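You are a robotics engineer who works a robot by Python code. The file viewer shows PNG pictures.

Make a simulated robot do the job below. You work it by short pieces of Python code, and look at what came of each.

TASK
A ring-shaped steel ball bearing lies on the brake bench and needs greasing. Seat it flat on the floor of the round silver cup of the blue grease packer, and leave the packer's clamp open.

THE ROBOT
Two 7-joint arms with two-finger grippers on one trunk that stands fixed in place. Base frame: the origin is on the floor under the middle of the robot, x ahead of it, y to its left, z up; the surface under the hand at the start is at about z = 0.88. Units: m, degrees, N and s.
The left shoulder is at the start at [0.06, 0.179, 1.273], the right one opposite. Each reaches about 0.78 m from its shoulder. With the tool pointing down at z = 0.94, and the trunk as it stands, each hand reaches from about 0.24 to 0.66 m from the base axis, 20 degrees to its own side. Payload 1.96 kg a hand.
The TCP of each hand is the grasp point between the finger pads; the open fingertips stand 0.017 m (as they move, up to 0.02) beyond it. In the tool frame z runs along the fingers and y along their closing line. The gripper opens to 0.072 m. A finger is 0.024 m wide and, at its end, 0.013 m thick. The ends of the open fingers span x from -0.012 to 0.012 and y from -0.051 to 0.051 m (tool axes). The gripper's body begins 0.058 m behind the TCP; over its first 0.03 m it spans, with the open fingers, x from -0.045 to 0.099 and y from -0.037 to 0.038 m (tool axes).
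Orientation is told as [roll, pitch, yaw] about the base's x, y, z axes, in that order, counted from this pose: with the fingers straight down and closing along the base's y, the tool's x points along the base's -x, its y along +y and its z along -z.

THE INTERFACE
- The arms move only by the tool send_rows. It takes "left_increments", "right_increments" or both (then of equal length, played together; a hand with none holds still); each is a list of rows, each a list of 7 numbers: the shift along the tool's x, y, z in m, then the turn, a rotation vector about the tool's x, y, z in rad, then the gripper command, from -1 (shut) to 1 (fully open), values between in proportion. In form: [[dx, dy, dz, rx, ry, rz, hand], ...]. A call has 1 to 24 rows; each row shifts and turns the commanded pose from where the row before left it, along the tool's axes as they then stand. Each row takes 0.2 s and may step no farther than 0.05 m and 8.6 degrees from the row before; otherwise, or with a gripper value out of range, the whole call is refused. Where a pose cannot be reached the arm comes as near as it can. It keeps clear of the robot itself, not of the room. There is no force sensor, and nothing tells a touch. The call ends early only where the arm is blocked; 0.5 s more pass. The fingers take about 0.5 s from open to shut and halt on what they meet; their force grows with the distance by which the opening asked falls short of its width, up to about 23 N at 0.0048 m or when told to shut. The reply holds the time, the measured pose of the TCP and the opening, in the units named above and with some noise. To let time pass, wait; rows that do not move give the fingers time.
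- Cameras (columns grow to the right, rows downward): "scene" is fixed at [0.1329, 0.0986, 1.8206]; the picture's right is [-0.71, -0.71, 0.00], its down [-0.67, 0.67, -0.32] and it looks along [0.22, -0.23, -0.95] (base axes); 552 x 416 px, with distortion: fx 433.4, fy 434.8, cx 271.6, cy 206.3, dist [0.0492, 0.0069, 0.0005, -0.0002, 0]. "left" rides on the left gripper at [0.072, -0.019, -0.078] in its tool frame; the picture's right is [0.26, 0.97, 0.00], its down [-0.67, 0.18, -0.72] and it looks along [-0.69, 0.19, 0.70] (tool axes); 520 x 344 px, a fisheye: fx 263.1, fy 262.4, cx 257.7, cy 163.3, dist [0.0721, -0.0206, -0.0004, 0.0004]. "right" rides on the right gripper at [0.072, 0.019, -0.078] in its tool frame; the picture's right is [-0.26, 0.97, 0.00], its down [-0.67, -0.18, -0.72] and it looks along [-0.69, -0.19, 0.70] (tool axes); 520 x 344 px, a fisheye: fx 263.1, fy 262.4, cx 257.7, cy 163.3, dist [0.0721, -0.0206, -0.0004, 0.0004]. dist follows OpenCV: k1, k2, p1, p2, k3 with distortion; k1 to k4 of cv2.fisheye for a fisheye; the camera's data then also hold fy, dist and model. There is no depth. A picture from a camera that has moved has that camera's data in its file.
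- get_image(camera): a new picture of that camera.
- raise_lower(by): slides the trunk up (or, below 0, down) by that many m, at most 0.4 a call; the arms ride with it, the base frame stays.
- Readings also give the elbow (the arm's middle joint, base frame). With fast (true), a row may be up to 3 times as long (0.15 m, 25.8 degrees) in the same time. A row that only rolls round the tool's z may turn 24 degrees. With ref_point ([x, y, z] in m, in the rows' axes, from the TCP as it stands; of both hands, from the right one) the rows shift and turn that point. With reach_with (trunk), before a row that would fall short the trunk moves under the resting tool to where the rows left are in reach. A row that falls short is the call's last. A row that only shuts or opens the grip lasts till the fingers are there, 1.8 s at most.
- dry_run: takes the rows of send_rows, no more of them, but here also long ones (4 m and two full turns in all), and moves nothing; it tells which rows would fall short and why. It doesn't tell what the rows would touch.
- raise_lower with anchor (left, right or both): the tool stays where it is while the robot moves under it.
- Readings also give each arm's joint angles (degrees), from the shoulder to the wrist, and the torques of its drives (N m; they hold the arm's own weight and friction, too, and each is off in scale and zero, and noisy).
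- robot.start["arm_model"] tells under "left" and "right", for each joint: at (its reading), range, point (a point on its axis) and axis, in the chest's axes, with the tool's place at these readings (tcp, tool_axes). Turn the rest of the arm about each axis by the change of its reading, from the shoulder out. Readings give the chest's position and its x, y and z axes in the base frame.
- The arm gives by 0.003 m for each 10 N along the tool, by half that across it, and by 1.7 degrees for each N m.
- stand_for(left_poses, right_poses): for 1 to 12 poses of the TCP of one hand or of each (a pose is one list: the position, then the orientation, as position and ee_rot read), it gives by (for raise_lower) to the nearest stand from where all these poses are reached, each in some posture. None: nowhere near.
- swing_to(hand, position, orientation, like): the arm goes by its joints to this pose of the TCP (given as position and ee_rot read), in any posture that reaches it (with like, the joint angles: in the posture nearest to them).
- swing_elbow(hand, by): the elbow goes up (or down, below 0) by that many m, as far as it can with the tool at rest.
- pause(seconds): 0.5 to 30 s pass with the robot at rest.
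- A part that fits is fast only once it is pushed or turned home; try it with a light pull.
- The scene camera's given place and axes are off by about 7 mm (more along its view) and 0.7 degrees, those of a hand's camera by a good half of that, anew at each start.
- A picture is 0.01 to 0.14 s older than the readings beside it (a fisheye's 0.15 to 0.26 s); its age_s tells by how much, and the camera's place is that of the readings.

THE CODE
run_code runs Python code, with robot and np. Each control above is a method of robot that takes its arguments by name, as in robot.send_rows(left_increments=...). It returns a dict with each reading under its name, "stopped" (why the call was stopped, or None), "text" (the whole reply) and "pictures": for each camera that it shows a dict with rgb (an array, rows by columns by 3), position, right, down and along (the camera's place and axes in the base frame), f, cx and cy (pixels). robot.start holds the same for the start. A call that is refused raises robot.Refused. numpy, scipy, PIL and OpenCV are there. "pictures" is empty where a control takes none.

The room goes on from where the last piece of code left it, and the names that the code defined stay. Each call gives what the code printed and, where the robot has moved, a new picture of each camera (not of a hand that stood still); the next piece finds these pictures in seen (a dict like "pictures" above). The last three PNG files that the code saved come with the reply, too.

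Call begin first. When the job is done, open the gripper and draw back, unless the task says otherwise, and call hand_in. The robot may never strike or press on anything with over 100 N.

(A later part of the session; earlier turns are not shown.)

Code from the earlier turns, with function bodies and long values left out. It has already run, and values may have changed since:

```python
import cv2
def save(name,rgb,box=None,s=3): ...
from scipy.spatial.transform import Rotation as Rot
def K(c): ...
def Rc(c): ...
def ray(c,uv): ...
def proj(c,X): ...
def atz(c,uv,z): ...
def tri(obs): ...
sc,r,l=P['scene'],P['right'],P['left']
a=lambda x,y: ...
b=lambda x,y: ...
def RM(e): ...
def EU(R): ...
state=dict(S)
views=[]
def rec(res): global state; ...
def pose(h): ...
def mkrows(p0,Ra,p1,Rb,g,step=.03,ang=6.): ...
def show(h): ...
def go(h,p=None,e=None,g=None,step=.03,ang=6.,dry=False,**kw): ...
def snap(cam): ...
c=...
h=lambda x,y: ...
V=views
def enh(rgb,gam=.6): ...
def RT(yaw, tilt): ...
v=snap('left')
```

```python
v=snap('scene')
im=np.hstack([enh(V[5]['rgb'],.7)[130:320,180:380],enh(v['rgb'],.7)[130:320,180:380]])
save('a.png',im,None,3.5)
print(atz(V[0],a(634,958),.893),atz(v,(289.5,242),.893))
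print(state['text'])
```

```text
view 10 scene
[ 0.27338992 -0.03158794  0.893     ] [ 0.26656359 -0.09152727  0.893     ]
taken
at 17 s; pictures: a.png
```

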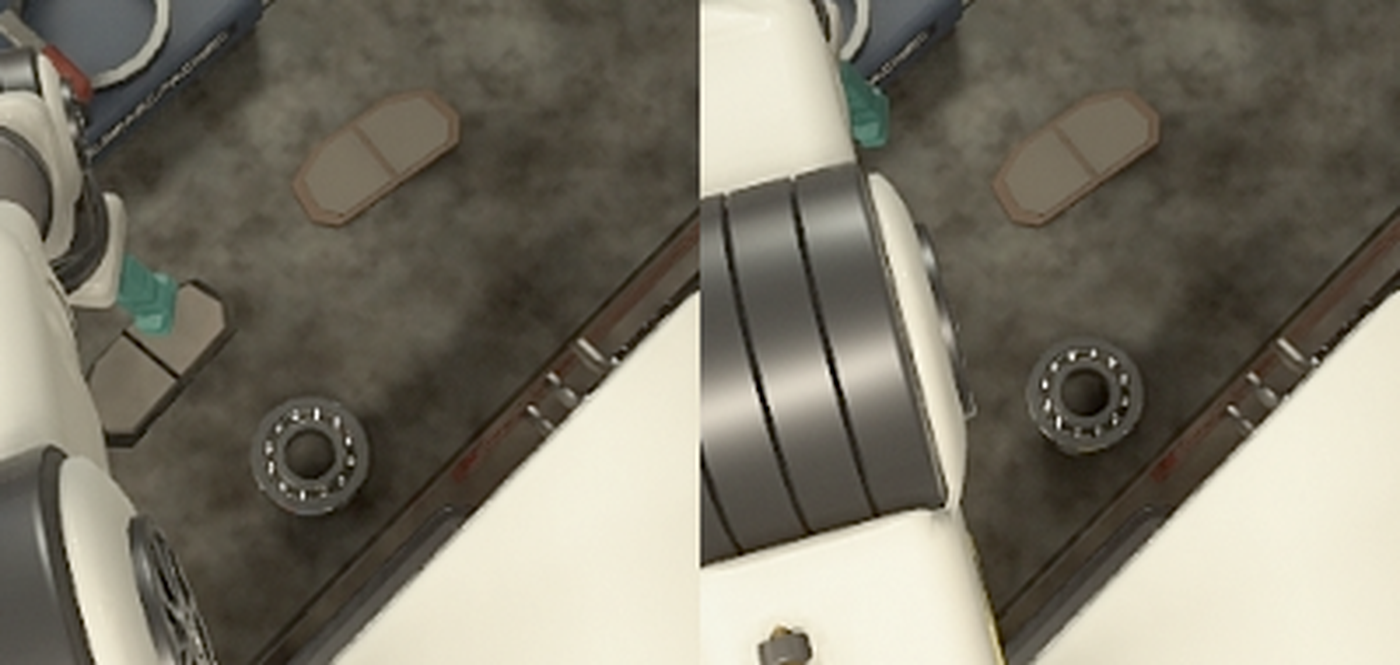

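```python
print('pump end',tri([(sc,a(651,273)),(V[8],h(283,573))]))
print('pump end',tri([(r,b(745,812)),(V[8],h(283,573))]))
print('pump red start',tri([(sc,a(478,195)),(V[8],h(490,484))]))
print('clamp top',tri([(sc,a(296,232)),(V[8],h(704,390)),(l,c(75,748))]))
print('disc',tri([(V[9],h(659,579)),(V[8],h(750,181)),(l,c(238,488)),(V[7],h(1221,787)),(V[6],h(1113,703))]))
print('latch end',tri([(V[9],h(762,460)),(V[8],h(833,105)),(l,c(398,432)),(V[7],h(1280,678)),(V[6],h(1160,592))]))
print('screw FL',tri([(V[9],h(814,145)),(V[4],h(738,298)),(l,c(648,183)),(V[7],h(1216,388)),(V[6],h(1083,331))]))
save('a.png',enh(V[9]['rgb'],.7),(185,80,335,230),7)
save('b.png',enh(V[3]['rgb'],.7),(255,160,355,240),10)
save('c.png',enh(V[8]['rgb'],.7),(240,0,380,170),7)
```

```text
pump end (array([ 0.4081, -0.177 ,  1.24  ]), [array([-1.1, -0.7]), array([-1.6, -0.7])])
pump end (array([ 0.408 , -0.1702,  1.2353]), [array([3.5, 4.1]), array([-0.4, -2.1])])
pump red start (array([ 0.5074, -0.1746,  1.1929]), [array([-0.2, -0.1]), array([-0.3, -0.1])])
Traceback (most recent call last):
  File "code8", line 5, in <module>
    print('clamp top',tri([(sc,a(296,232)),(V[8],h(704,390)),(l,c(75,748))]))
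                                                                ~^^^^^^^^
TypeError: 'dict' object is not callable
at 17 s; pictures: none, as the robot has not moved
```

```python
cc=lambda x,y:(x/4-.5,30+y/4-.5)
print('clamp top',tri([(sc,a(296,232)),(V[8],h(704,390)),(l,cc(75,748))]))
print('disc',tri([(V[9],h(659,579)),(V[8],h(750,181)),(l,cc(238,488)),(V[7],h(1221,787)),(V[6],h(1113,703))]))
print('latch end',tri([(V[9],h(762,460)),(V[8],h(833,105)),(l,cc(398,432)),(V[7],h(1280,678)),(V[6],h(1160,592))]))
print('screw FL',tri([(V[9],h(814,145)),(V[4],h(738,298)),(l,cc(648,183)),(V[7],h(1216,388)),(V[6],h(1083,331))]))
save('a.png',enh(V[9]['rgb'],.7),(185,80,335,230),7)
save('b.png',enh(V[3]['rgb'],.7),(255,160,355,240),10)
save('c.png',enh(V[8]['rgb'],.7),(240,0,380,170),7)
```

```text
clamp top (array([ 0.5941, -0.1284,  1.1239]), [array([-1.2,  0.5]), array([-0.3, -1.7]), array([-1.9,  1. ])])
disc (array([ 0.5826, -0.1164,  1.0193]), [array([-1.5, -0.4]), array([-1.6,  0.6]), array([-0.8,  0. ]), array([ 1.1, -0.8]), array([ 1.6, -1.4])])
latch end (array([ 0.5766, -0.0668,  0.9863]), [array([ 1.1, -1.6]), array([-0.5,  0. ]), array([-0.6,  1. ]), array([-0.4, -0.6]), array([-0. ,  0.5])])
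screw FL (array([ 0.523 , -0.0072,  0.8817]), [array([-1.5, -1. ]), array([ 1.3, -0.5]), array([-1.6,  0.4]), array([0.5, 0.3]), array([ 0.4, -0.9])])
at 17 s; pictures: a.png, b.png, c.png
```

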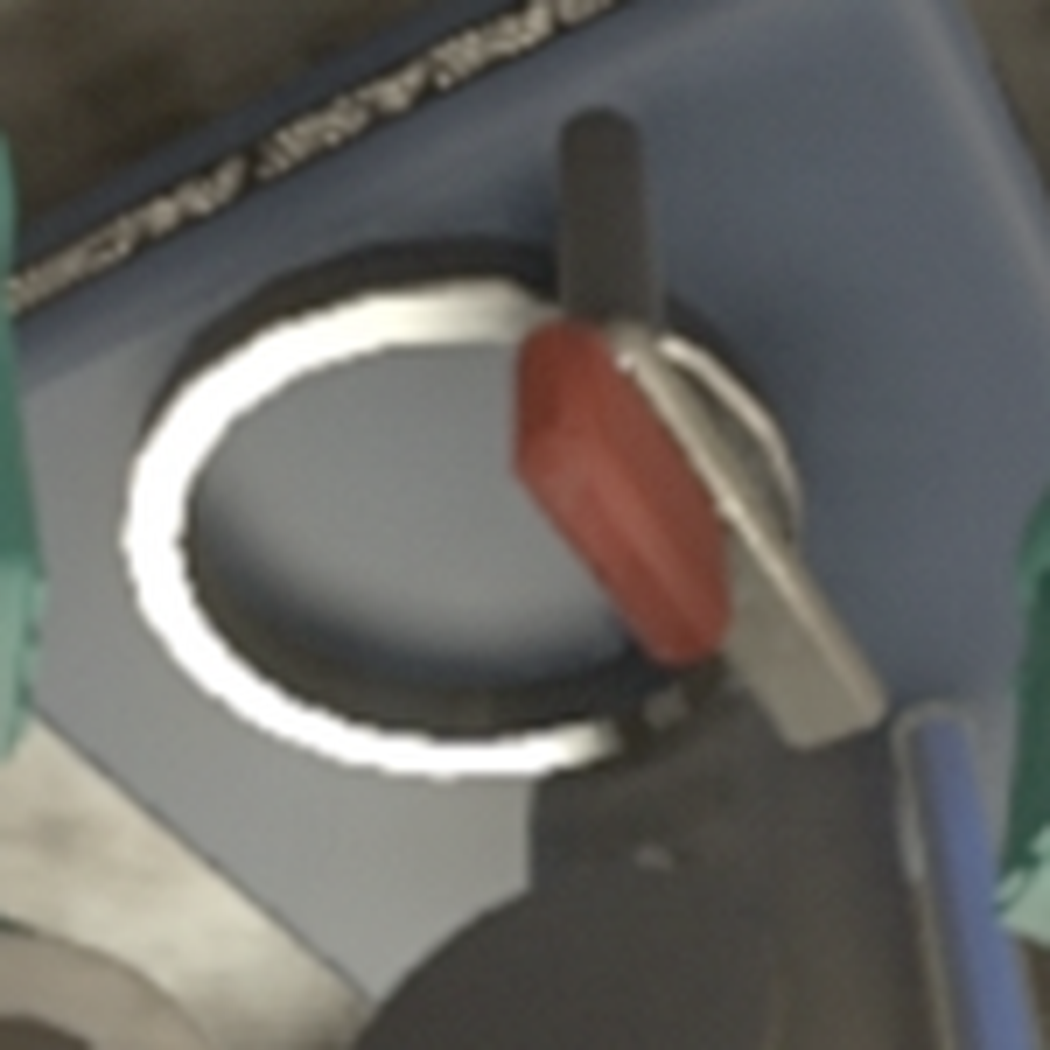

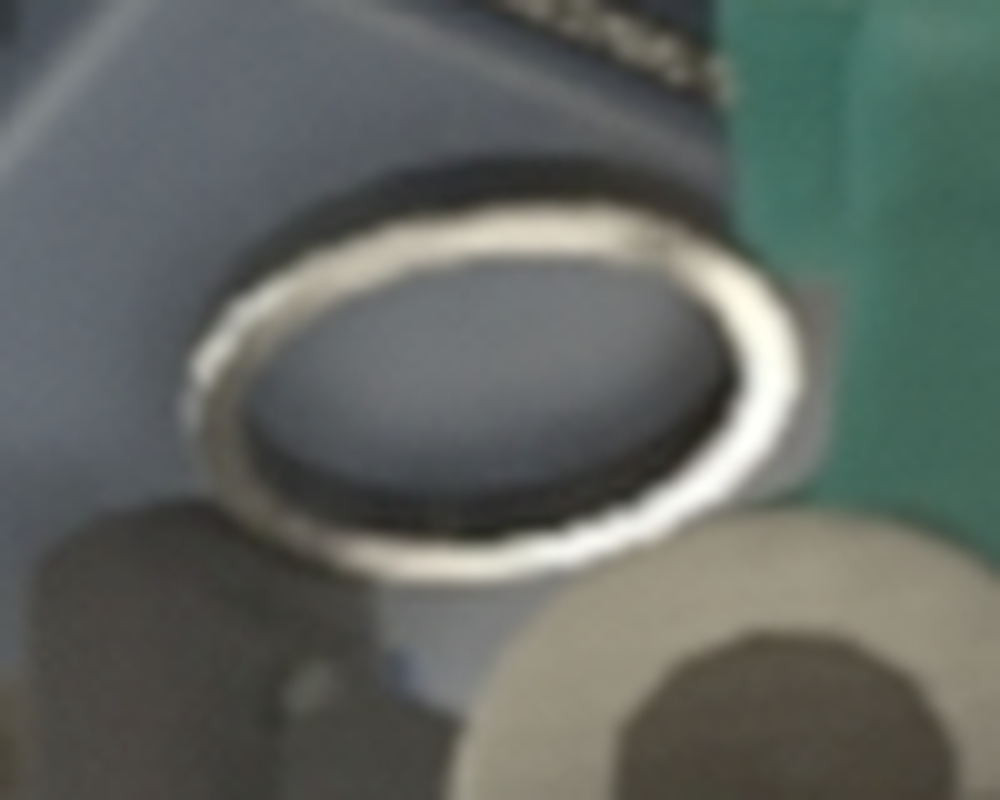

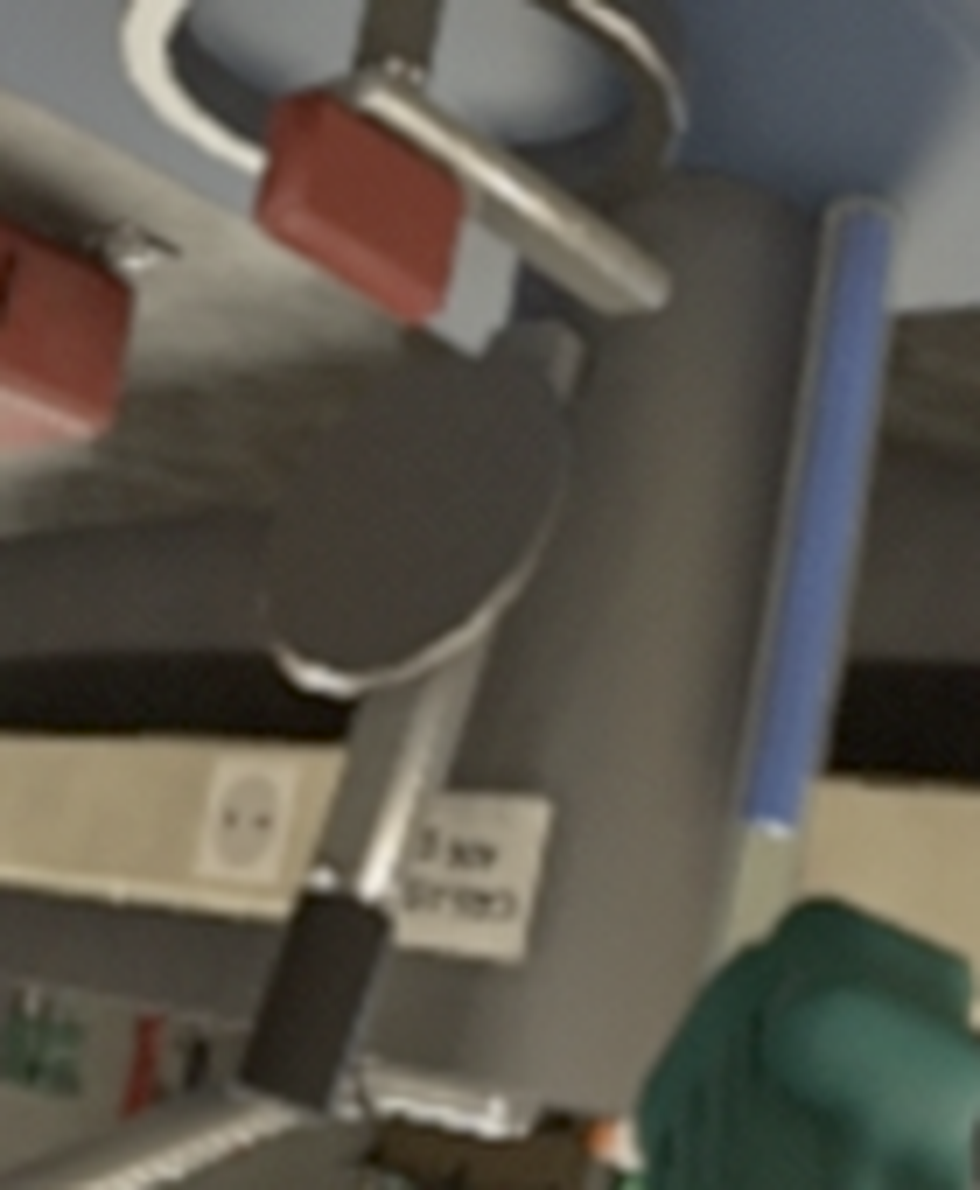

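```python
from scipy.optimize import least_squares
def cr(x0,y0,s): return lambda pts:[(x0+x/s-.5,y0+y/s-.5) for x,y in pts]
circ=[] # (view, name, pts)
f=cr(185,80,7)
circ+=[(9,'co',f([(127,540),(152,445),(216,366),(300,314),(400,288),(500,282),(690,345),(770,430),(800,520),(162,643),(251,723),(350,761),(450,776),(550,768)])),
(9,'ci',f([(183,540),(198,465),(259,396),(340,354),(420,342),(500,340),(203,620),(269,690),(360,730),(460,744),(560,735)])),
(9,'cob',f([(200,345),(280,278),(380,245),(470,237),(540,245)]))]
f=cr(255,160,10)
circ+=[(3,'co',f([(183,400),(230,320),(330,255),(450,215),(580,202),(690,225),(775,295),(803,375),(770,460),(680,530),(560,572),(440,583),(330,565)])),
(3,'ci',f([(243,410),(280,350),(370,292),(480,260),(590,255),(680,280),(735,360),(715,425),(640,490),(540,530),(430,540),(320,520)])),
(3,'cob',f([(300,222),(420,172),(540,157),(640,170)]))]
f=cr(110,20,4)
circ+=[(0,'co',f([(385,371),(440,388),(475,455),(445,523),(400,542),(330,388)])),(0,'ci',f([(385,388),(435,405),(458,455),(435,508),(395,526),(340,402)]))]
f=cr(0,30,4)
circ+=[(2,'co',f([(212,270),(240,205),(300,183),(360,200),(452,330),(240,350),(290,393),(340,410)])),(2,'ci',f([(232,270),(255,222),(300,207),(350,218),(255,335),(300,380),(340,395)]))]
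f=cr(370,160,6)
circ+=[(7,'co',f([(304,675),(330,625),(420,560),(520,512),(680,458),(745,490),(370,700),(480,680),(600,635)])),(7,'ci',f([(347,665),(400,605),(500,550),(400,678),(500,655),(600,610)])),(7,'cob',f([(290,605),(330,555),(420,495),(520,452),(640,410),(700,412)]))]
f=cr(170,40,8)
circ+=[(7,'bo',f([(220,302),(380,222),(540,200),(700,235),(850,335),(940,470),(960,600),(910,760),(780,875),(560,928),(350,890),(190,770)])),
(7,'bi',f([(335,600),(380,500),(520,450),(660,495),(720,600),(680,705),(540,765),(400,715)])),
(7,'bob',f([(260,210),(400,130),(540,108),(690,135),(820,225)])),(7,'bib',f([(430,590),(490,620),(560,628),(640,610)]))]
f=cr(150,30,8)
circ+=[(6,'bo',f([(148,420),(220,295),(340,228),(470,212),(620,262),(735,370),(783,510),(745,650),(620,750),(480,773),(340,735)])),
(6,'bi',f([(315,505),(355,425),(450,395),(555,430),(598,515),(560,605),(465,638),(360,600)])),
(6,'bob',f([(320,185),(460,147),(590,175),(700,255)])),(6,'bib',f([(410,500),(450,537),(510,547),(570,530)]))]
pts={'FL':[(9,h(814,145)),(4,h(738,298)),(2,cc(648,183)),(7,h(1216,388)),(6,h(1083,331)),(0,a(295,672)),(1,b(610,145))],
'FR':[(0,a(582,424)),(1,b(93,238)),(3,h(645,342))],
'BL':[(9,h(1067,352)),(0,a(114,491)),(8,h(1047,20)),(6,h(1243,397))],
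'BR':[(0,a(403,257)),(1,b(155,508)),(3,h(543,478))],
'redFL':[(3,h(469,281)),(9,h(299,431)),(8,h(510,22))],
'heatFR':[(9,h(1006,18)),(4,h(878,188)),(6,h(1177,151)),(1,b(790,88))],
'button':[(4,h(972,147)),(6,h(1269,77)),(3,h(1048,514))],
'latchend':[(9,h(762,460)),(8,h(833,105)),(2,cc(398,432)),(7,h(1280,678)),(6,h(1160,592)),(0,a(283,460)),(1,b(562,415))],
'pumpend':[(0,a(651,273)),(8,h(283,573)),(1,b(745,812))],
'pumpred':[(0,a(478,195)),(8,h(490,484))],
'clamptop':[(0,a(296,232)),(8,h(704,390)),(2,cc(75,748))],
'bear':[(6,h(517,234)),(7,h(590,289)),(3,h(1158,217)),(0,a(634,958))]}
def corr(c,m):
    d=dict(c);R=Rc(c);u,_,vt=np.linalg.svd(R);R=u@vt
    R2=R@Rot.from_rotvec(m[3:]).as_matrix()
    d['position']=np.array(c['position'])+R@m[:3];d['right'],d['down'],d['along']=R2.T
    return d
th=np.linspace(0,2*np.pi,181)
def circle(cx,cy,z,r): return np.c_[cx+r*np.cos(th),cy+r*np.sin(th),np.full_like(th,z)]
def cdist(c,X,uv):
    U=proj(c,X);uv=np.array(uv);A=U[:-1];B=U[1:];D=B-A
    t=np.clip(((uv[:,None]-A)*D).sum(2)/(D*D).sum(1),0,1)
    E=uv[:,None]-(A+t[...,None]*D);n=np.linalg.norm(E,axis=2);i=n.argmin(1);k=np.arange(len(uv))
    return n[k,i]*np.sign(D[i,0]*E[k,i,1]-D[i,1]*E[k,i,0])
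cams=['left','right','scene']
def circs(g):
    cx,cy,cz,ro,ri,ch,bx,by,bz,bo,bi,bh=g
    return {'co':circle(cx,cy,cz,ro),'ci':circle(cx,cy,cz,ri),'cob':circle(cx,cy,cz-ch,ro),'cib':circle(cx,cy,cz-ch,ri),'bo':circle(bx,by,bz,bo),'bi':circle(bx,by,bz,bi),'bob':circle(bx,by,bz-bh,bo),'bib':circle(bx,by,bz-bh,bi)}
def BA():
    names=list(pts)
    x0=np.r_[np.zeros(18),[.565,-.12,.935,.05,.043,.011,.2665,-.03,.893,.036,.016,.02],np.concatenate([tri([(V[i],u) for i,u in pts[n]])[0] for n in names])]
    def F(x):
        M={k:x[6*i:6*i+6] for i,k in enumerate(cams)};C=[corr(v,M[v['cam']]) for v in V]
        out=[M['left']/np.r_[[.0025]*3,[.005]*3],M['right']/np.r_[[.0025]*3,[.005]*3],M['scene']/np.r_[[.005]*3,[.008]*3]]
        G=circs(x[18:30])
        for i,n,uv in circ: out.append(cdist(C[i],G[n],uv)/1.0)
        for j,n in enumerate(names):
            for i,u in pts[n]: out.append((proj(C[i],x[30+3*j:33+3*j])-u)/(1.5 if n in('latchend','pumpend','pumpred','clamptop') else .7))
        return np.concatenate(out)
    s=least_squares(F,x0,loss='soft_l1',x_scale=.003);x=s.x
    sd=np.sqrt(np.diag(np.linalg.inv(s.jac.T@s.jac)))
    np.set_printoptions(precision=4,suppress=True,linewidth=160)
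    M={k:x[6*i:6*i+6] for i,k in enumerate(cams)}
    print(M);print('cup',x[18:24],sd[18:24]);print('bearing',x[24:30],sd[24:30]);print('rms',np.sqrt(np.mean(s.fun**2)))
    for j,n in enumerate(names): print(n,x[30+3*j:33+3*j])
    return M,x
M,xb=BA()
def C(i): return corr(V[i],M[V[i]['cam']])
```

```text
{'left': array([-0.0021,  0.0008, -0.0025,  0.0056,  0.0005, -0.0011]), 'right': array([ 0.0007,  0.0014, -0.0023, -0.0037,  0.0058,  0.0027]), 'scene': array([-0.0031,  0.0003, -0.0011, -0.008 ,  0.0051, -0.0106])}
cup [ 0.5631 -0.1205  0.9408  0.0525  0.043   0.0113] [0.0011 0.0009 0.0017 0.0004 0.0004 0.0007]
bearing [ 0.2642 -0.03    0.8928  0.0372  0.0163  0.0202] [0.0009 0.0017 0.0028 0.0006 0.0003 0.0008]
rms 4.582568287989555
FL [ 0.521  -0.0066  0.8827]
FR [ 0.5199 -0.2353  0.885 ]
BL [0.6329 0.012  0.9145]
BR [ 0.6807 -0.2351  0.8835]
redFL [ 0.5324 -0.3482  0.8806]
heatFR [0.5024 0.0876 0.8821]
button [0.4785 0.1304 0.9235]
latchend [ 0.5774 -0.069   0.985 ]
pumpend [ 0.405  -0.1711  1.2377]
pumpred [ 0.5023 -0.1688  1.191 ]
clamptop [ 0.5862 -0.1229  1.1253]
bear [ 0.264  -0.0265  0.8968]
at 17 s; pictures: none, as the robot has not moved
```

```python
for j,n in enumerate(pts):
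    print(n,[(i,np.round(proj(C(i),xb[30+3*j:33+3*j])-u,1).tolist()) for i,u in pts[n]])
G=circs(xb[18:30])
for i,n,uv in circ: print(i,n,cdist(C(i),G[n],uv).round(1))
go('left',[0.40,-0.02,1.08],RT(-30,10))
go('left',[0.42,-0.10,1.02],RT(-10,32),g=0.0)
robot.pause(seconds=0.5)
v=snap('left');save('a.png',enh(v['rgb'],.8),None,2.5)
v=snap('right');save('b.png',enh(v['rgb'],.8),None,2.5)
```

```text
FL [(9, [-0.3, -0.6]), (4, [2.1, -0.0]), (2, [0.6, 0.8]), (7, [-0.2, 0.9]), (6, [-0.2, -0.0]), (0, [0.3, 0.5]), (1, [-0.4, 0.5])]
FR [(0, [0.3, 0.1]), (1, [0.3, 0.3]), (3, [-0.0, -0.2])]
BL [(9, [-50.1, 0.6]), (0, [4.0, 13.1]), (8, [2.1, -0.5]), (6, [5.4, 0.4])]
BR [(0, [0.2, 0.6]), (1, [0.2, 0.2]), (3, [-0.3, 0.0])]
redFL [(3, [0.2, -0.4]), (9, [-0.2, 0.2]), (8, [0.4, 0.1])]
heatFR [(9, [-0.6, -0.4]), (4, [2.4, 1.0]), (6, [-0.2, -0.1]), (1, [0.2, 0.0])]
button [(4, [1.6, 0.3]), (6, [-0.5, 0.2]), (3, [0.4, -0.7])]
latchend [(9, [0.6, -1.0]), (8, [-0.5, 1.5]), (2, [0.6, 1.2]), (7, [-2.5, -1.1]), (6, [-1.5, 0.7]), (0, [-0.9, -0.4]), (1, [0.7, 0.2])]
pumpend [(0, [-1.4, -0.1]), (8, [-0.9, -0.3]), (1, [-0.1, 0.1])]
pumpred [(0, [0.4, 0.1]), (8, [0.3, 0.1])]
clamptop [(0, [-0.2, -0.4]), (8, [-0.5, 0.3]), (2, [0.6, -0.4])]
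bear [(6, [-0.1, 0.0]), (7, [0.4, 0.1]), (3, [0.3, -0.5]), (0, [0.0, 0.6])]
9 co [-0.9 -1.8 -1.4 -0.7 -0.4  0.3  0.3 -0.3 -0.4  0.1  0.5  0.3  0.3  0.1]
9 ci [-0.1  0.2  0.2  0.3 -0.4  0.   0.6  1.   0.8  0.7  1. ]
9 cob [-1.8 -0.7 -0.6 -0.4 -0.4]
3 co [0.2 0.2 0.1 0.5 1.1 1.1 0.1 0.4 0.9 0.9 0.7 0.4 0. ]
3 ci [-0.3 -0.7 -0.8 -0.6 -0.   0.3 -0.7 -1.3 -1.4 -1.1 -1.  -0.5]
3 cob [-0.7 -0.3 -0.   0. ]
0 co [ 0.1  0.1  0.2  1.7  1.2 -0.3]
0 ci [-0.4 -0.1  0.2  1.2  0.9 -0.8]
2 co [-0.2 -0.3  1.5  2.1  1.2  0.7  0.3 -0.8]
2 ci [-0.2  0.4  1.3  2.1 -0.7 -0.1 -0.4]
7 co [-0.3  0.4  0.8  0.5  0.6 -1.2  0.7  1.3  2.1]
7 ci [-0.3 -1.  -1.4 -0.1  0.   0. ]
7 cob [ 0.4  1.   1.   0.2  0.7 -0.4]
7 bo [ 0.8  0.9  1.5  1.3  0.4 -0.2 -0.5  0.3  0.6  0.3  0.4 -0.5]
7 bi [ 0.5  0.1 -0.3  0.   0.1  0.1  0.7  0.2]
7 bob [-0.2  0.2  0.5  0.6 -1. ]
7 bib [-0.1 -0.1 -0.2  0.2]
6 bo [-0.6 -0.5 -0.4  0.2 -0.1 -0.3 -0.2  0.  -0.  -0.3 -1.2]
6 bi [ 0.1 -0.5 -0.7  0.  -0.2 -0.1  0.2  0.5]
6 bob [-0.8 -0.4 -0.9 -1.7]
6 bib [-2.4 -0.5  0.1  0.6]
left [0.3987, -0.0202, 1.08] [-0.3, -10.2, -29.6] w 0.072 q [-32.2, 25.8, -2.1, 118.9, 2.4, 25.1, -1.3] elb [0.1874, 0.1, 1.4985] tq [0.12, -7.79, 0.0, -6.52, -0.12, -0.2, -0.06] stop None
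left [0.421, -0.0999, 1.0205] [0.4, -31.8, -10.2] w 0.0364 q [-72.5, 47.2, -30.9, 113.4, 8.8, 0.1, 36.2] elb [0.1453, -0.0245, 1.4338] tq [0.21, -8.73, -2.5, -5.05, 0.05, -0.64, -0.02] stop None
view 11 left
view 12 right
at 20 s; pictures: scene, left, a.png, b.png
```

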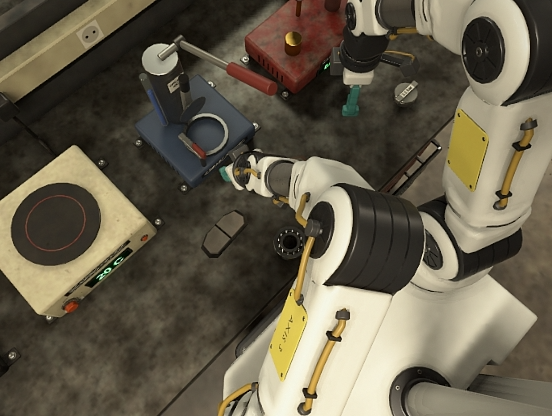

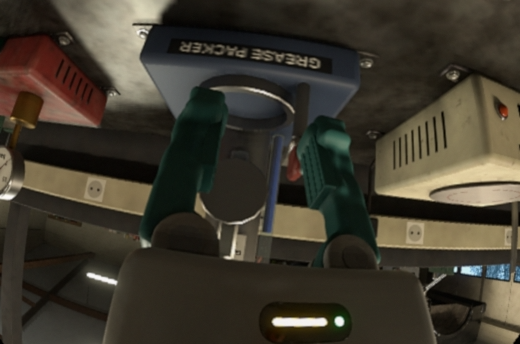

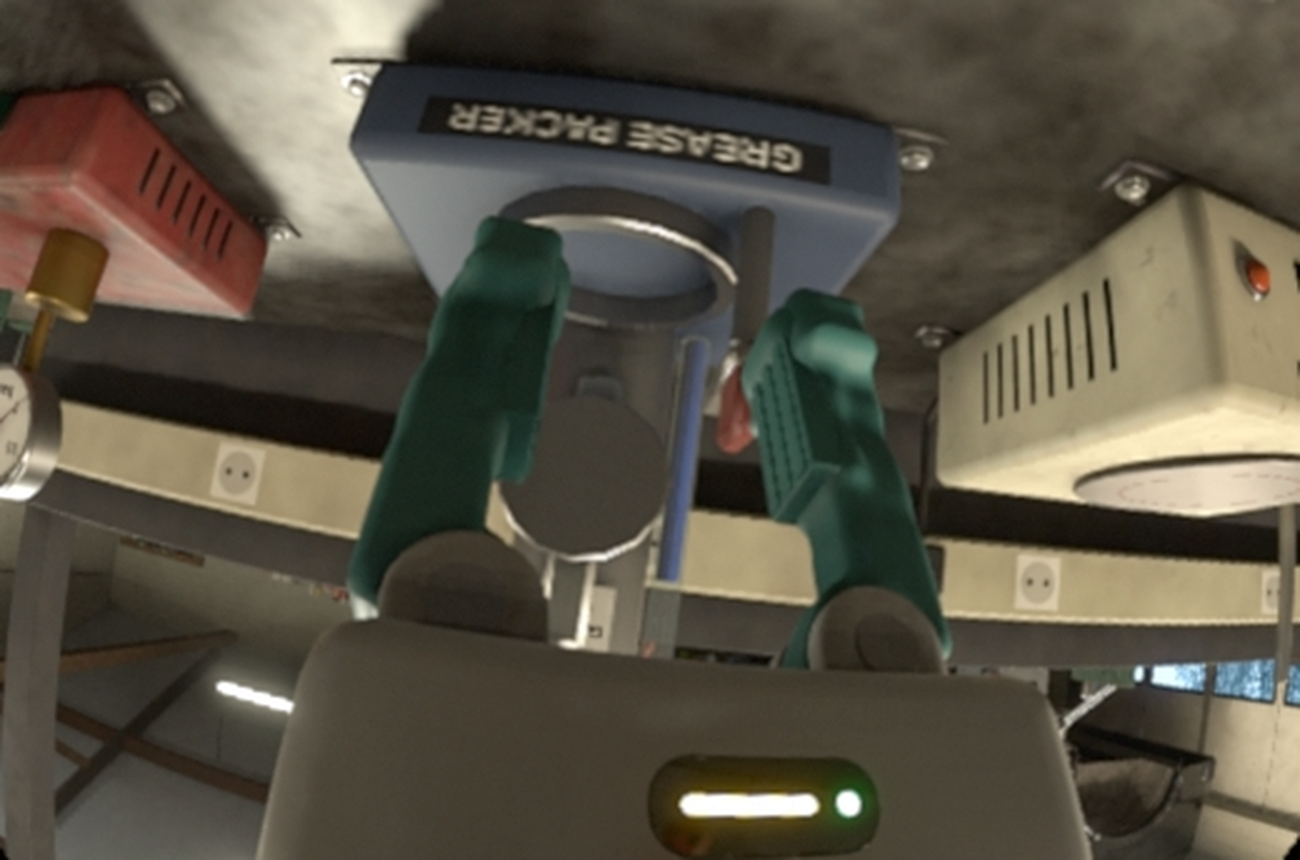

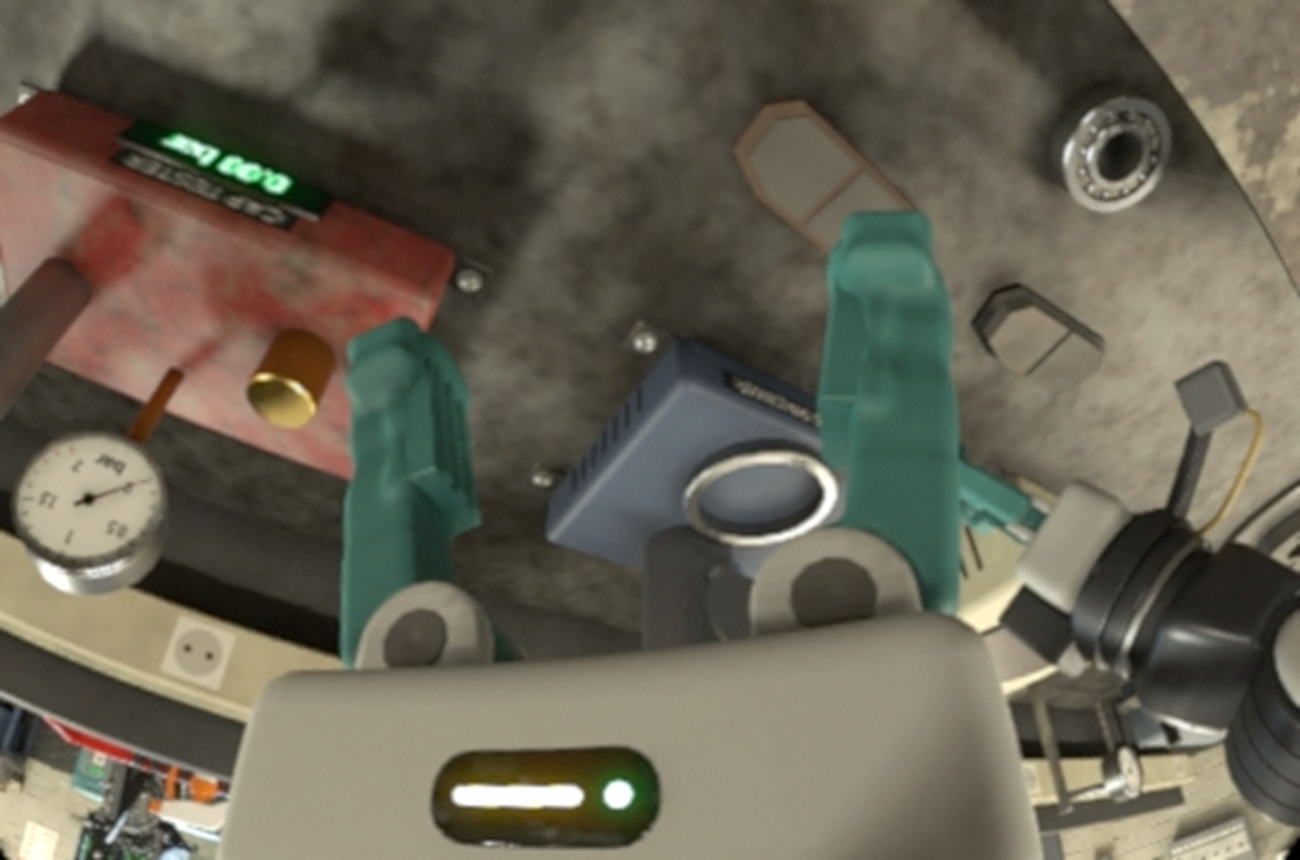

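```python
pts['BL']=[(9,h(1067,352))][:0]+[(0,a(114,491)),(8,h(1047,20)),(6,h(1243,397))]
del pts['BL']
pts['FL'].append((11,h(915,157)));pts['FR'].append((11,h(357,84)));pts['redFL'].append((11,h(160,98)));pts['heatFR'].append((11,h(1131,187)));pts['button'].append((11,h(1258,277)))
circ+=[(11,'co',[h(*p) for p in [(560,214),(620,214),(680,230),(725,262),(738,290),(600,325),(660,328)]]),(11,'cob',[h(*p) for p in [(520,200),(570,187),(630,190),(690,208)]])]
M,xb=BA()
def toolcam(i):
    c=C(i);p,R=V[i]['tcp'];d=dict(c);d['position']=R.T@(c['position']-p)
    for k in('right','down','along'): d[k]=R.T@c[k]
    return d
def ortho(i,xpl=.012,s=8000,yr=(-.06,.06),zr=(-.065,.03)):
    c=toolcam(i);ys=np.arange(yr[0],yr[1],1/s);zs=np.arange(zr[1],zr[0],-1/s)
    Y,Z=np.meshgrid(ys,zs);U=proj(c,np.c_[np.full(Y.size,xpl),Y.ravel(),Z.ravel()]).astype(np.float32)
    im=cv2.remap(enh(V[i]['rgb'],.6),U[:,0].reshape(Y.shape),U[:,1].reshape(Y.shape),cv2.INTER_CUBIC)
    for y in np.arange(-.05,.051,.01):
        x=int((y-yr[0])*s);im[::4,x]=(255,255,0) if abs(y)>1e-6 else (255,0,0)
    for z in np.arange(-.06,.03,.01):
        k=int((zr[1]-z)*s);im[k,::4]=(255,255,0) if abs(z)>1e-6 else (255,0,0)
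    return im
save('a.png',ortho(11),None,1)
go('left',[0.40,-0.08,1.02],RT(-10,10),g=-0.3);rec(robot.pause(seconds=0.5));snap('left');print(state['left_grip_width'])
save('b.png',ortho(len(V)-1),None,1)
go('left',g=-1);rec(robot.pause(seconds=0.5));snap('left');print(state['left_grip_width'])
save('c.png',ortho(len(V)-1),None,1)
```

```text
{'left': array([-0.0019, -0.0016, -0.0006,  0.0066,  0.0004, -0.0016]), 'right': array([ 0.0003,  0.    , -0.0004, -0.0021,  0.0078,  0.0024]), 'scene': array([-0.0017, -0.    , -0.0007, -0.0101,  0.0028, -0.0083])}
cup [ 0.563  -0.1199  0.9376  0.0526  0.0431  0.0111] [0.0009 0.0007 0.001  0.0003 0.0004 0.0005]
bearing [ 0.2643 -0.0293  0.8899  0.0372  0.0163  0.0202] [0.0007 0.0017 0.0026 0.0006 0.0003 0.0008]
rms 0.7678485548008903
FL [ 0.5204 -0.006   0.8802]
FR [ 0.5211 -0.2341  0.8806]
BR [ 0.6811 -0.2344  0.88  ]
redFL [ 0.5319 -0.3479  0.8788]
heatFR [0.5013 0.0881 0.88  ]
button [0.4767 0.1306 0.9221]
latchend [ 0.5769 -0.0687  0.9822]
pumpend [ 0.4058 -0.171   1.235 ]
pumpred [ 0.5026 -0.1692  1.1882]
clamptop [ 0.5861 -0.1231  1.1225]
bear [ 0.2639 -0.0257  0.8941]
left [0.4019, -0.0802, 1.0192] [-0.3, -10.2, -9.9] w 0.0247 q [-49.6, 41.4, -12.0, 107.7, 7.6, 22.7, 24.4] elb [0.1949, 0.0318, 1.4532] tq [0.03, -9.04, -0.61, -5.92, -0.02, -0.2, -0.05] stop None
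view 13 left
0.0247
left [0.4015, -0.0802, 1.0192] [-0.3, -9.8, -9.9] w 0.0 q [-49.5, 41.4, -11.9, 107.7, 7.7, 22.9, 24.3] elb [0.1949, 0.0318, 1.4532] tq [-0.13, -9.49, -0.81, -5.72, -0.1, -0.25, -0.05] stop None
view 14 left
0.0
at 23 s; pictures: scene, left, a.png, b.png, c.png
```

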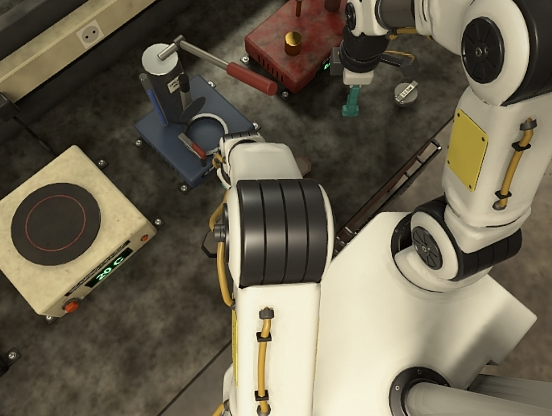

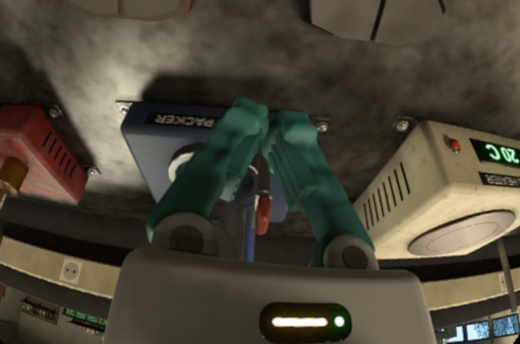

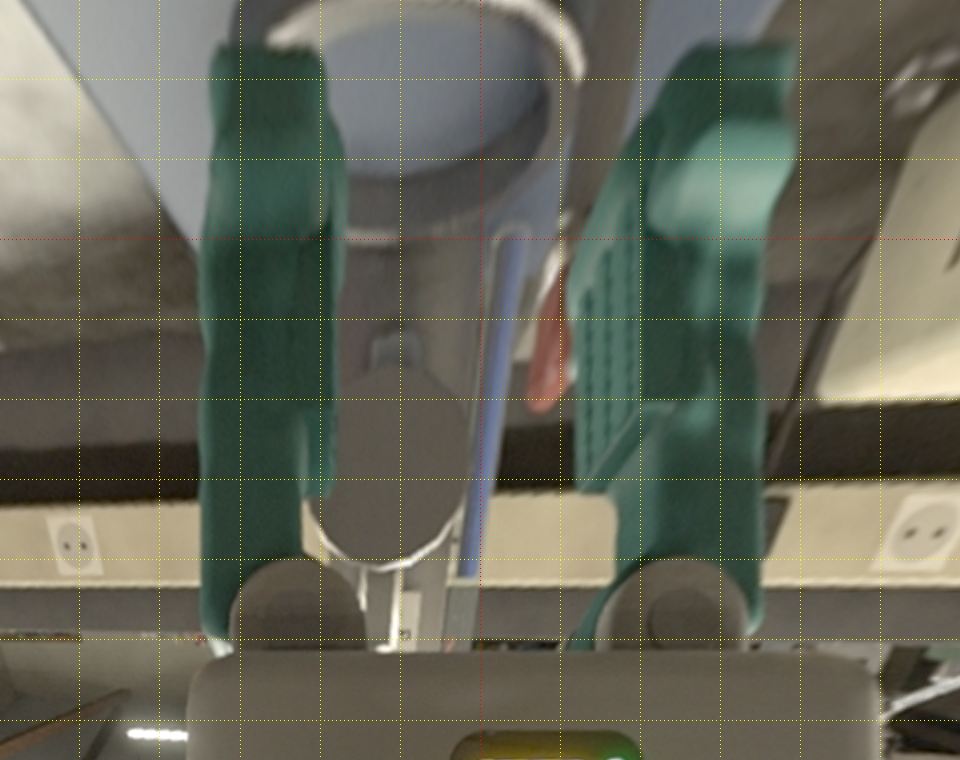

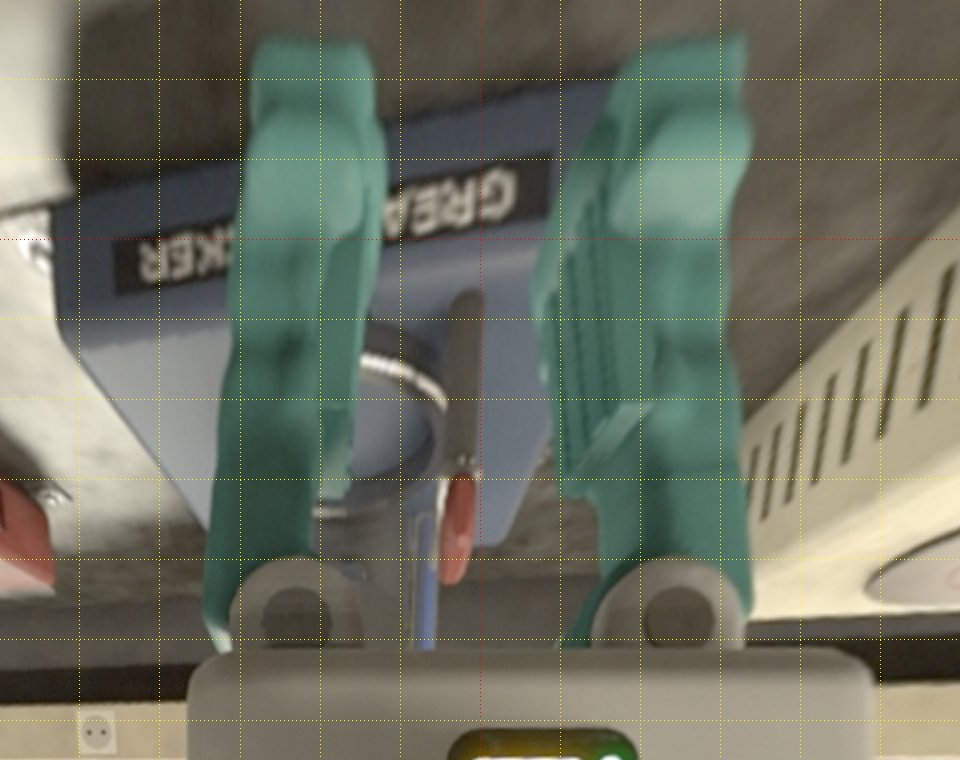

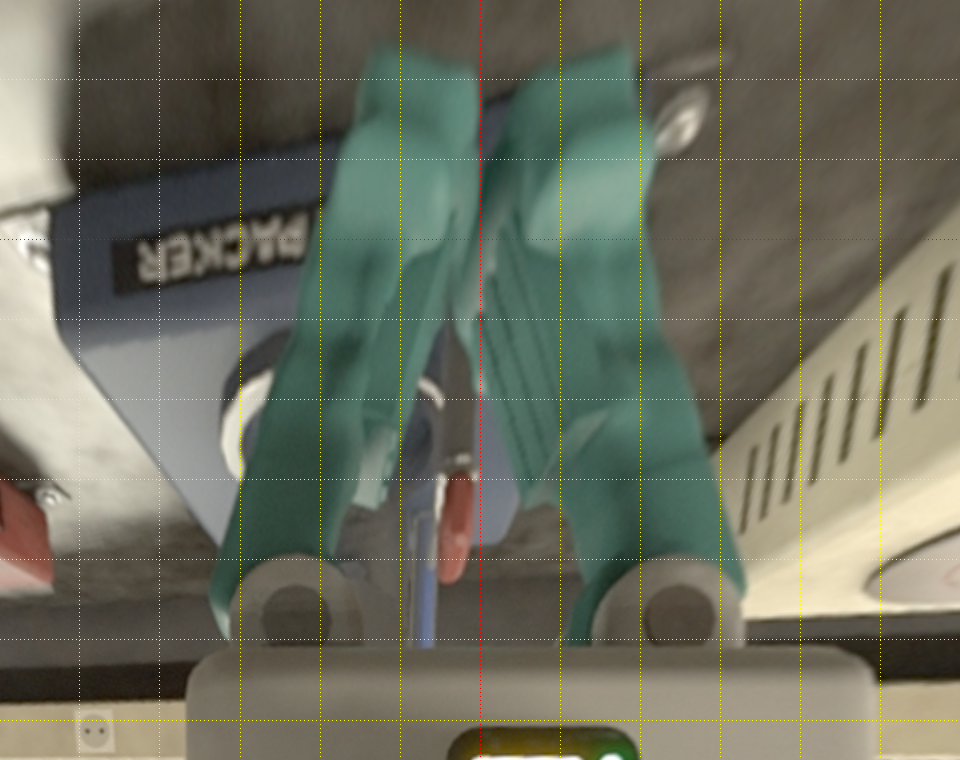

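```python
go('left',[0.42,-0.10,1.02],RT(-10,32),g=-0.1)
go('right',[0.38,-0.29,1.05],RT(70,15))
go('right',[0.41,-0.22,1.0],RT(90,30))
v=snap('right');save('a.png',enh(v['rgb'],.7),None,2.5)
```

```text
left [0.4189, -0.0994, 1.0199] [0.3, -31.9, -10.3] w 0.0319 q [-73.5, 47.5, -31.3, 113.7, 7.4, -0.2, 38.3] elb [0.1386, -0.0245, 1.4345] tq [0.36, -8.35, -2.35, -3.98, -0.14, -0.48, -0.07] stop None
right [0.3806, -0.2874, 1.0505] [-0.1, -15.2, 70.3] w 0.072 q [35.8, 29.1, 9.6, 122.9, 20.0, 31.8, -115.0] elb [0.194, -0.2661, 1.489] tq [0.52, -10.17, 1.19, -3.44, 0.24, 0.03, -0.07] stop None
right [0.4102, -0.2219, 0.9989] [0.3, -29.9, 90.0] w 0.072 q [39.4, 48.1, 20.1, 110.8, 20.2, 37.5, -131.7] elb [0.2405, -0.3109, 1.4314] tq [0.4, -11.63, 2.8, -2.56, 0.31, 0.3, -0.06] stop None
view 15 right
at 27 s; pictures: scene, right, left, a.png
```

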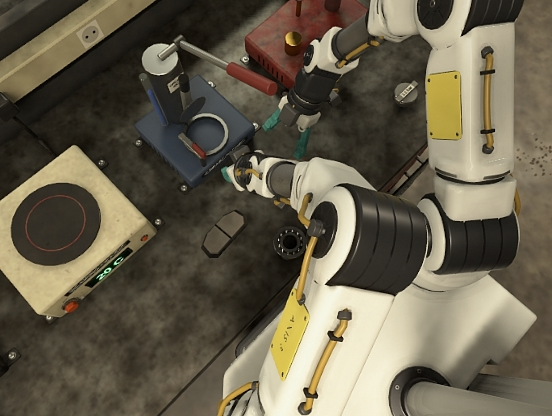

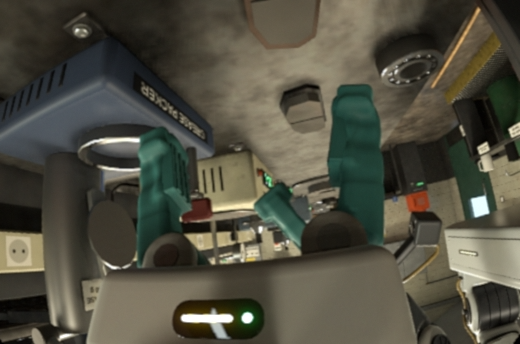

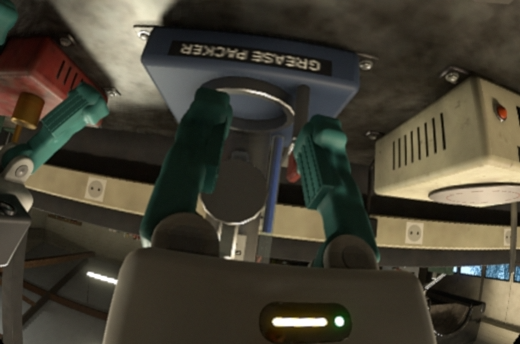

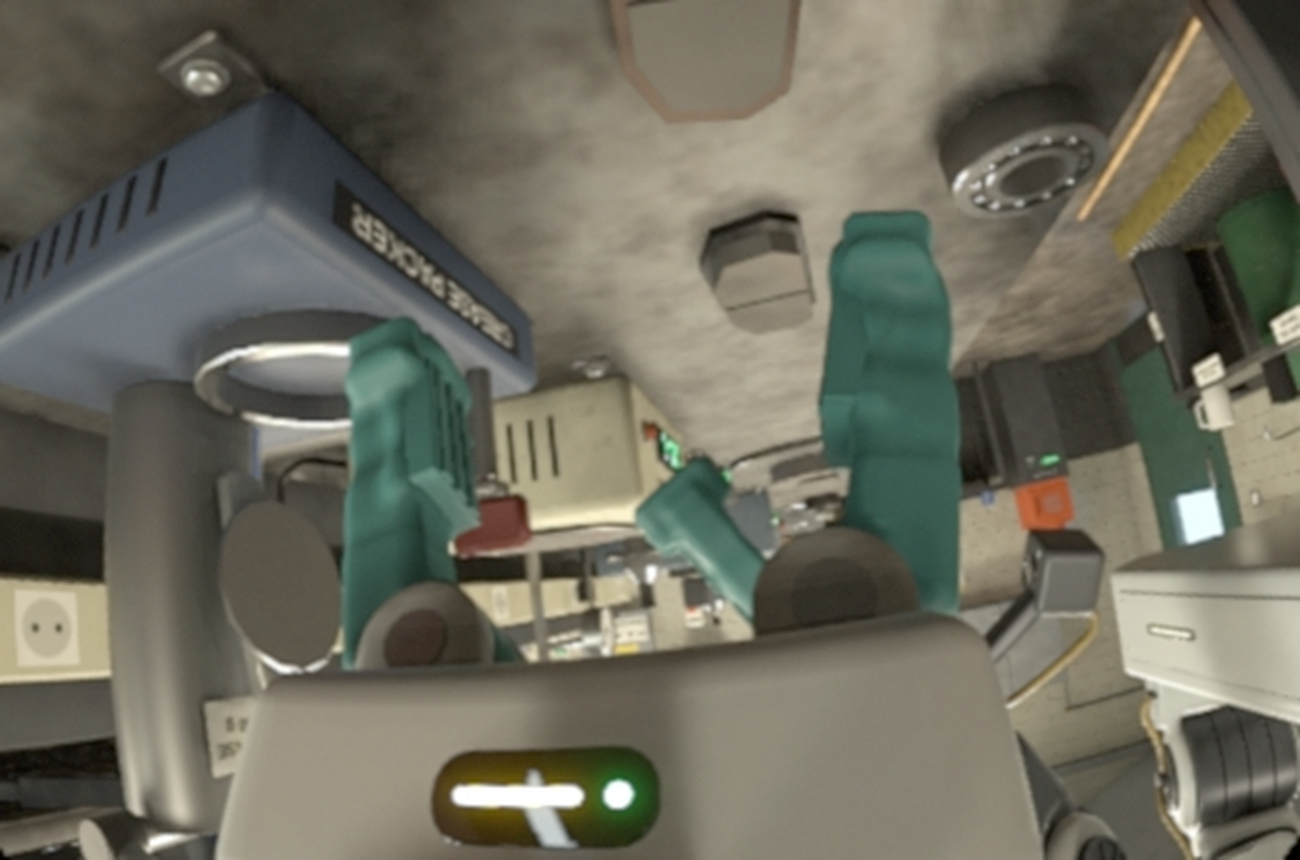

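```python
pts['FR'].append((15,h(203,77)))
circ+=[(15,'co',[h(*p) for p in [(193,385),(225,355),(290,342),(345,343),(215,410),(280,428),(340,430)]]),(15,'cob',[h(*p) for p in [(215,330),(270,313),(340,311)]])]
M,xb=BA()
dobs=[(15,[h(*p) for p in [(220,565),(235,515),(272,500),(315,525),(338,590),(330,645),(300,665),(255,650),(230,610)]]),
(11,[h(*p) for p in [(600,397),(650,420),(668,470),(645,530),(580,555),(520,520)]]),
(9,[h(*p) for p in [(580,605),(600,555),(650,518),(700,508),(738,545),(720,600),(670,645),(610,648)]]),
(8,cr(240,0,7)([(262,600),(290,490),(360,385),(570,440),(545,540),(460,630),(350,682),(285,660)])),
(2,[cc(*p) for p in [(143,505),(180,455),(260,430),(335,465),(300,515),(210,545),(160,532)]]),
(0,[a(*p) for p in [(378,310),(380,335),(335,390),(290,408),(285,385),(320,335)]])]
def disc(x):
    R=Rot.from_euler('zy',[0,0]).as_matrix();n=np.array([-np.cos(x[3])*np.cos(x[5]),np.cos(x[3])*np.sin(x[5]),-np.sin(x[3])]);u=np.cross([0,0,1],n);u/=np.linalg.norm(u);w=np.cross(n,u)
    return x[:3]+x[4]*(np.outer(np.cos(th),u)+np.outer(np.sin(th),w))
s=least_squares(lambda x:np.concatenate([cdist(C(i),disc(x),uv) for i,uv in dobs]),[.585,-.12,1.015,.2,.035,0],loss='soft_l1')
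D=disc(s.x);print(s.x,np.degrees(s.x[3]),s.fun.std(),D[D[:,2].argmax()],D[D[:,2].argmin()])
print('red corners',tri([(C(15),h(527,543)),(C(8),cr(240,0,7)([(258,210)])[0]),(C(7),cr(370,160,6)([(650,843)])[0])]),tri([(C(8),cr(240,0,7)([(425,322)])[0]),(C(7),cr(370,160,6)([(782,810)])[0]),(C(15),h(458,556))]))
print('bearing',tri([(C(15),h(1030,175)),(C(12),h(1117,154)),(C(10),(289.5,242))]))
p,R=pose('left');c=C(15);s_=8000
xs=np.arange(-.05,.05,1/s_);zs=np.arange(.035,-.05,-1/s_);X,Z=np.meshgrid(xs,zs)
W=p+np.c_[X.ravel(),np.full(X.size,-.026),Z.ravel()]@R.T;U=proj(c,W).astype(np.float32)
im=cv2.remap(enh(c['rgb'],.6),U[:,0].reshape(X.shape),U[:,1].reshape(X.shape),cv2.INTER_CUBIC)
for x in np.arange(-.04,.041,.01): im[::4,int((x+.05)*s_)]=(255,255,0) if abs(x)>1e-6 else (255,0,0)
for z in np.arange(-.04,.031,.01): im[int((.035-z)*s_),::4]=(255,255,0) if abs(z)>1e-6 else (255,0,0)
save('a.png',im,None,1)
```

```text
{'left': array([-0.0029, -0.0004, -0.002 ,  0.0067, -0.0005,  0.0004]), 'right': array([ 0.    , -0.0029, -0.0047, -0.0086,  0.0057,  0.0072]), 'scene': array([-0.0011,  0.0022, -0.0014, -0.0077,  0.003 , -0.0062])}
cup [ 0.5621 -0.1209  0.9395  0.0526  0.0431  0.0114] [0.0009 0.0007 0.0009 0.0003 0.0004 0.0005]
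bearing [ 0.2632 -0.0293  0.892   0.0371  0.0163  0.0202] [0.0007 0.0017 0.0026 0.0006 0.0003 0.0008]
rms 0.8301189439149261
FL [ 0.5197 -0.0067  0.8821]
FR [ 0.5195 -0.2347  0.8823]
BR [ 0.6815 -0.236   0.8807]
redFL [ 0.5314 -0.3501  0.8787]
heatFR [0.5006 0.0875 0.882 ]
button [0.4763 0.1301 0.924 ]
latchend [ 0.5758 -0.0692  0.9842]
pumpend [ 0.4036 -0.1694  1.2356]
pumpred [ 0.5012 -0.1695  1.1896]
clamptop [ 0.5852 -0.1238  1.1241]
bear [ 0.2629 -0.0259  0.8957]
[ 0.583  -0.1206  1.0153  0.1702  0.0345 -0.0065] 9.749611732582709 0.9395435538505835 [ 0.5771 -0.1207  1.0493] [ 0.5888 -0.1206  0.9813]
red corners (array([ 0.4947, -0.0727,  1.0077]), [array([ 0.1, -0.6]), array([-0.8,  1. ]), array([ 0.6, -0.6])]) (array([ 0.529 , -0.0695,  1.0093]), [array([1.7, 0.4]), array([-1.4,  0.9]), array([ 0.5, -0.3])])
bearing (array([ 0.2574, -0.0862,  0.8962]), [array([-0.3, -1. ]), array([0.6, 0.8]), array([ 0.3, -0.1])])
at 27 s; pictures: a.png
```

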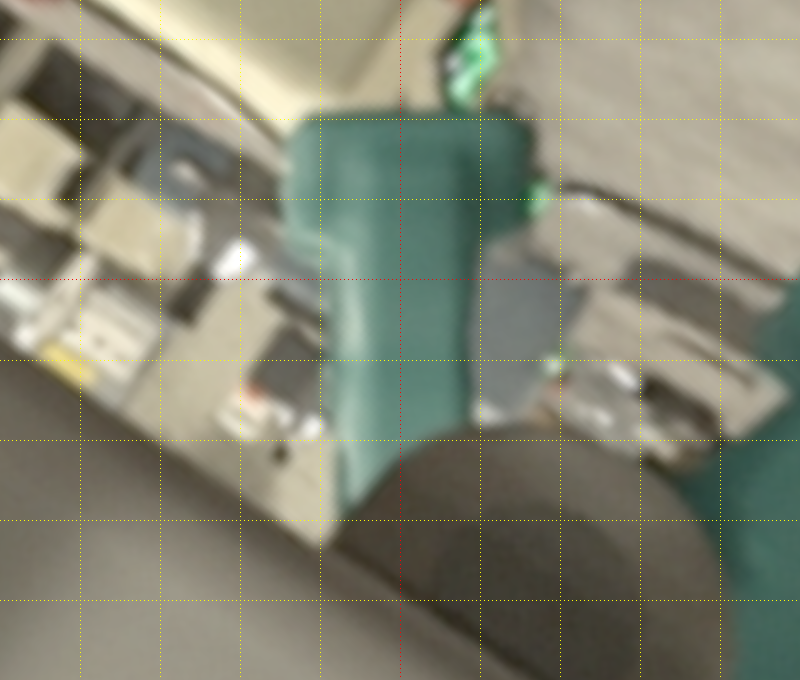

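```python
go('left',[0.36,0.02,1.03],RT(0,10))
go('left',[0.35,0.03,0.99],RT(0,0))
go('right',[0.33,-0.24,1.04],RT(90,35))
go('right',[0.33,-0.20,1.08],RT(100,53))
def sil(i,ax,s=3500,off=0):
    p,R=pose('left');c=C(i)
    xs=np.arange(-.13,.13,1/s);zs=np.arange(-.28,.03,1/s);X,Z=np.meshgrid(xs,zs)
    L=np.zeros((X.size,3));L[:,ax]=X.ravel();L[:,2]=Z.ravel();L[:,1-ax]=off
    U=proj(c,p+L@R.T).astype(np.float32)
    im=cv2.remap(enh(c['rgb'],.6),U[:,0].reshape(X.shape),U[:,1].reshape(X.shape),cv2.INTER_CUBIC)
    for x in np.arange(-.12,.121,.02):
        im[::5,int((x+.13)*s)]=(255,255,0) if abs(x)>1e-6 else (255,0,0);cv2.putText(im,'%d'%round(x*1000),(int((x+.13)*s),15),0,.5,(0,255,255),1)
    for z in np.arange(-.26,.021,.02):
        im[int((z+.28)*s),::5]=(255,255,0) if abs(z)>1e-6 else (255,0,0);cv2.putText(im,'%d'%round(z*1000),(0,int((z+.28)*s)),0,.5,(0,255,255),1)
    print('cam in tool',R.T@(c['position']-p))
    return im
snap('right');save('a.png',sil(len(V)-1,0),None,1)
go('left',[0.35,0.03,0.99],RT(90,0))
snap('right');save('b.png',sil(len(V)-1,1),None,1)
```

```text
left [0.3583, 0.02, 1.0301] [-0.2, -9.9, -0.1] w 0.0319 q [-43.9, 29.1, -13.5, 129.8, 5.6, 13.3, 27.1] elb [0.1799, 0.0758, 1.4931] tq [-0.13, -6.97, -0.55, -4.66, -0.09, -0.17, 0.0] stop None
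left [0.3501, 0.0293, 0.9903] [0.0, 0.0, 0.0] w 0.0319 q [-31.9, 37.7, -4.8, 124.0, 8.7, 18.6, 19.8] elb [0.2249, 0.0793, 1.4653] tq [0.41, -8.38, 0.08, -3.23, -0.02, -0.13, -0.08] stop None
right [0.3316, -0.2406, 1.0411] [0.0, -34.8, 89.6] w 0.072 q [55.0, 36.3, 24.0, 126.6, 22.6, 41.6, -142.4] elb [0.1779, -0.3218, 1.4737] tq [-0.21, -8.68, 1.9, -2.62, 0.22, 0.58, -0.01] stop None
right [0.33, -0.2006, 1.0764] [0.2, -51.2, 99.3] w 0.072 q [77.4, 52.9, 51.6, 122.0, 0.1, 54.9, -126.5] elb [0.1366, -0.3969, 1.4174] tq [0.43, -7.82, 4.54, -1.86, 0.67, 0.63, -0.07] stop None
view 16 right
cam in tool [ 0.0237 -0.3425 -0.0728]
left [0.3504, 0.0309, 0.9887] [0.0, -0.1, 89.9] w 0.0319 q [-49.9, 41.5, -23.7, 123.5, 42.3, 23.1, 81.7] elb [0.1992, 0.0319, 1.4524] tq [-0.29, -7.65, -1.55, -3.14, -0.12, -0.02, -0.01] stop None
view 17 right
cam in tool [ 0.3444  0.0243 -0.0772]
at 36 s; pictures: scene, right, left, a.png, b.png
```

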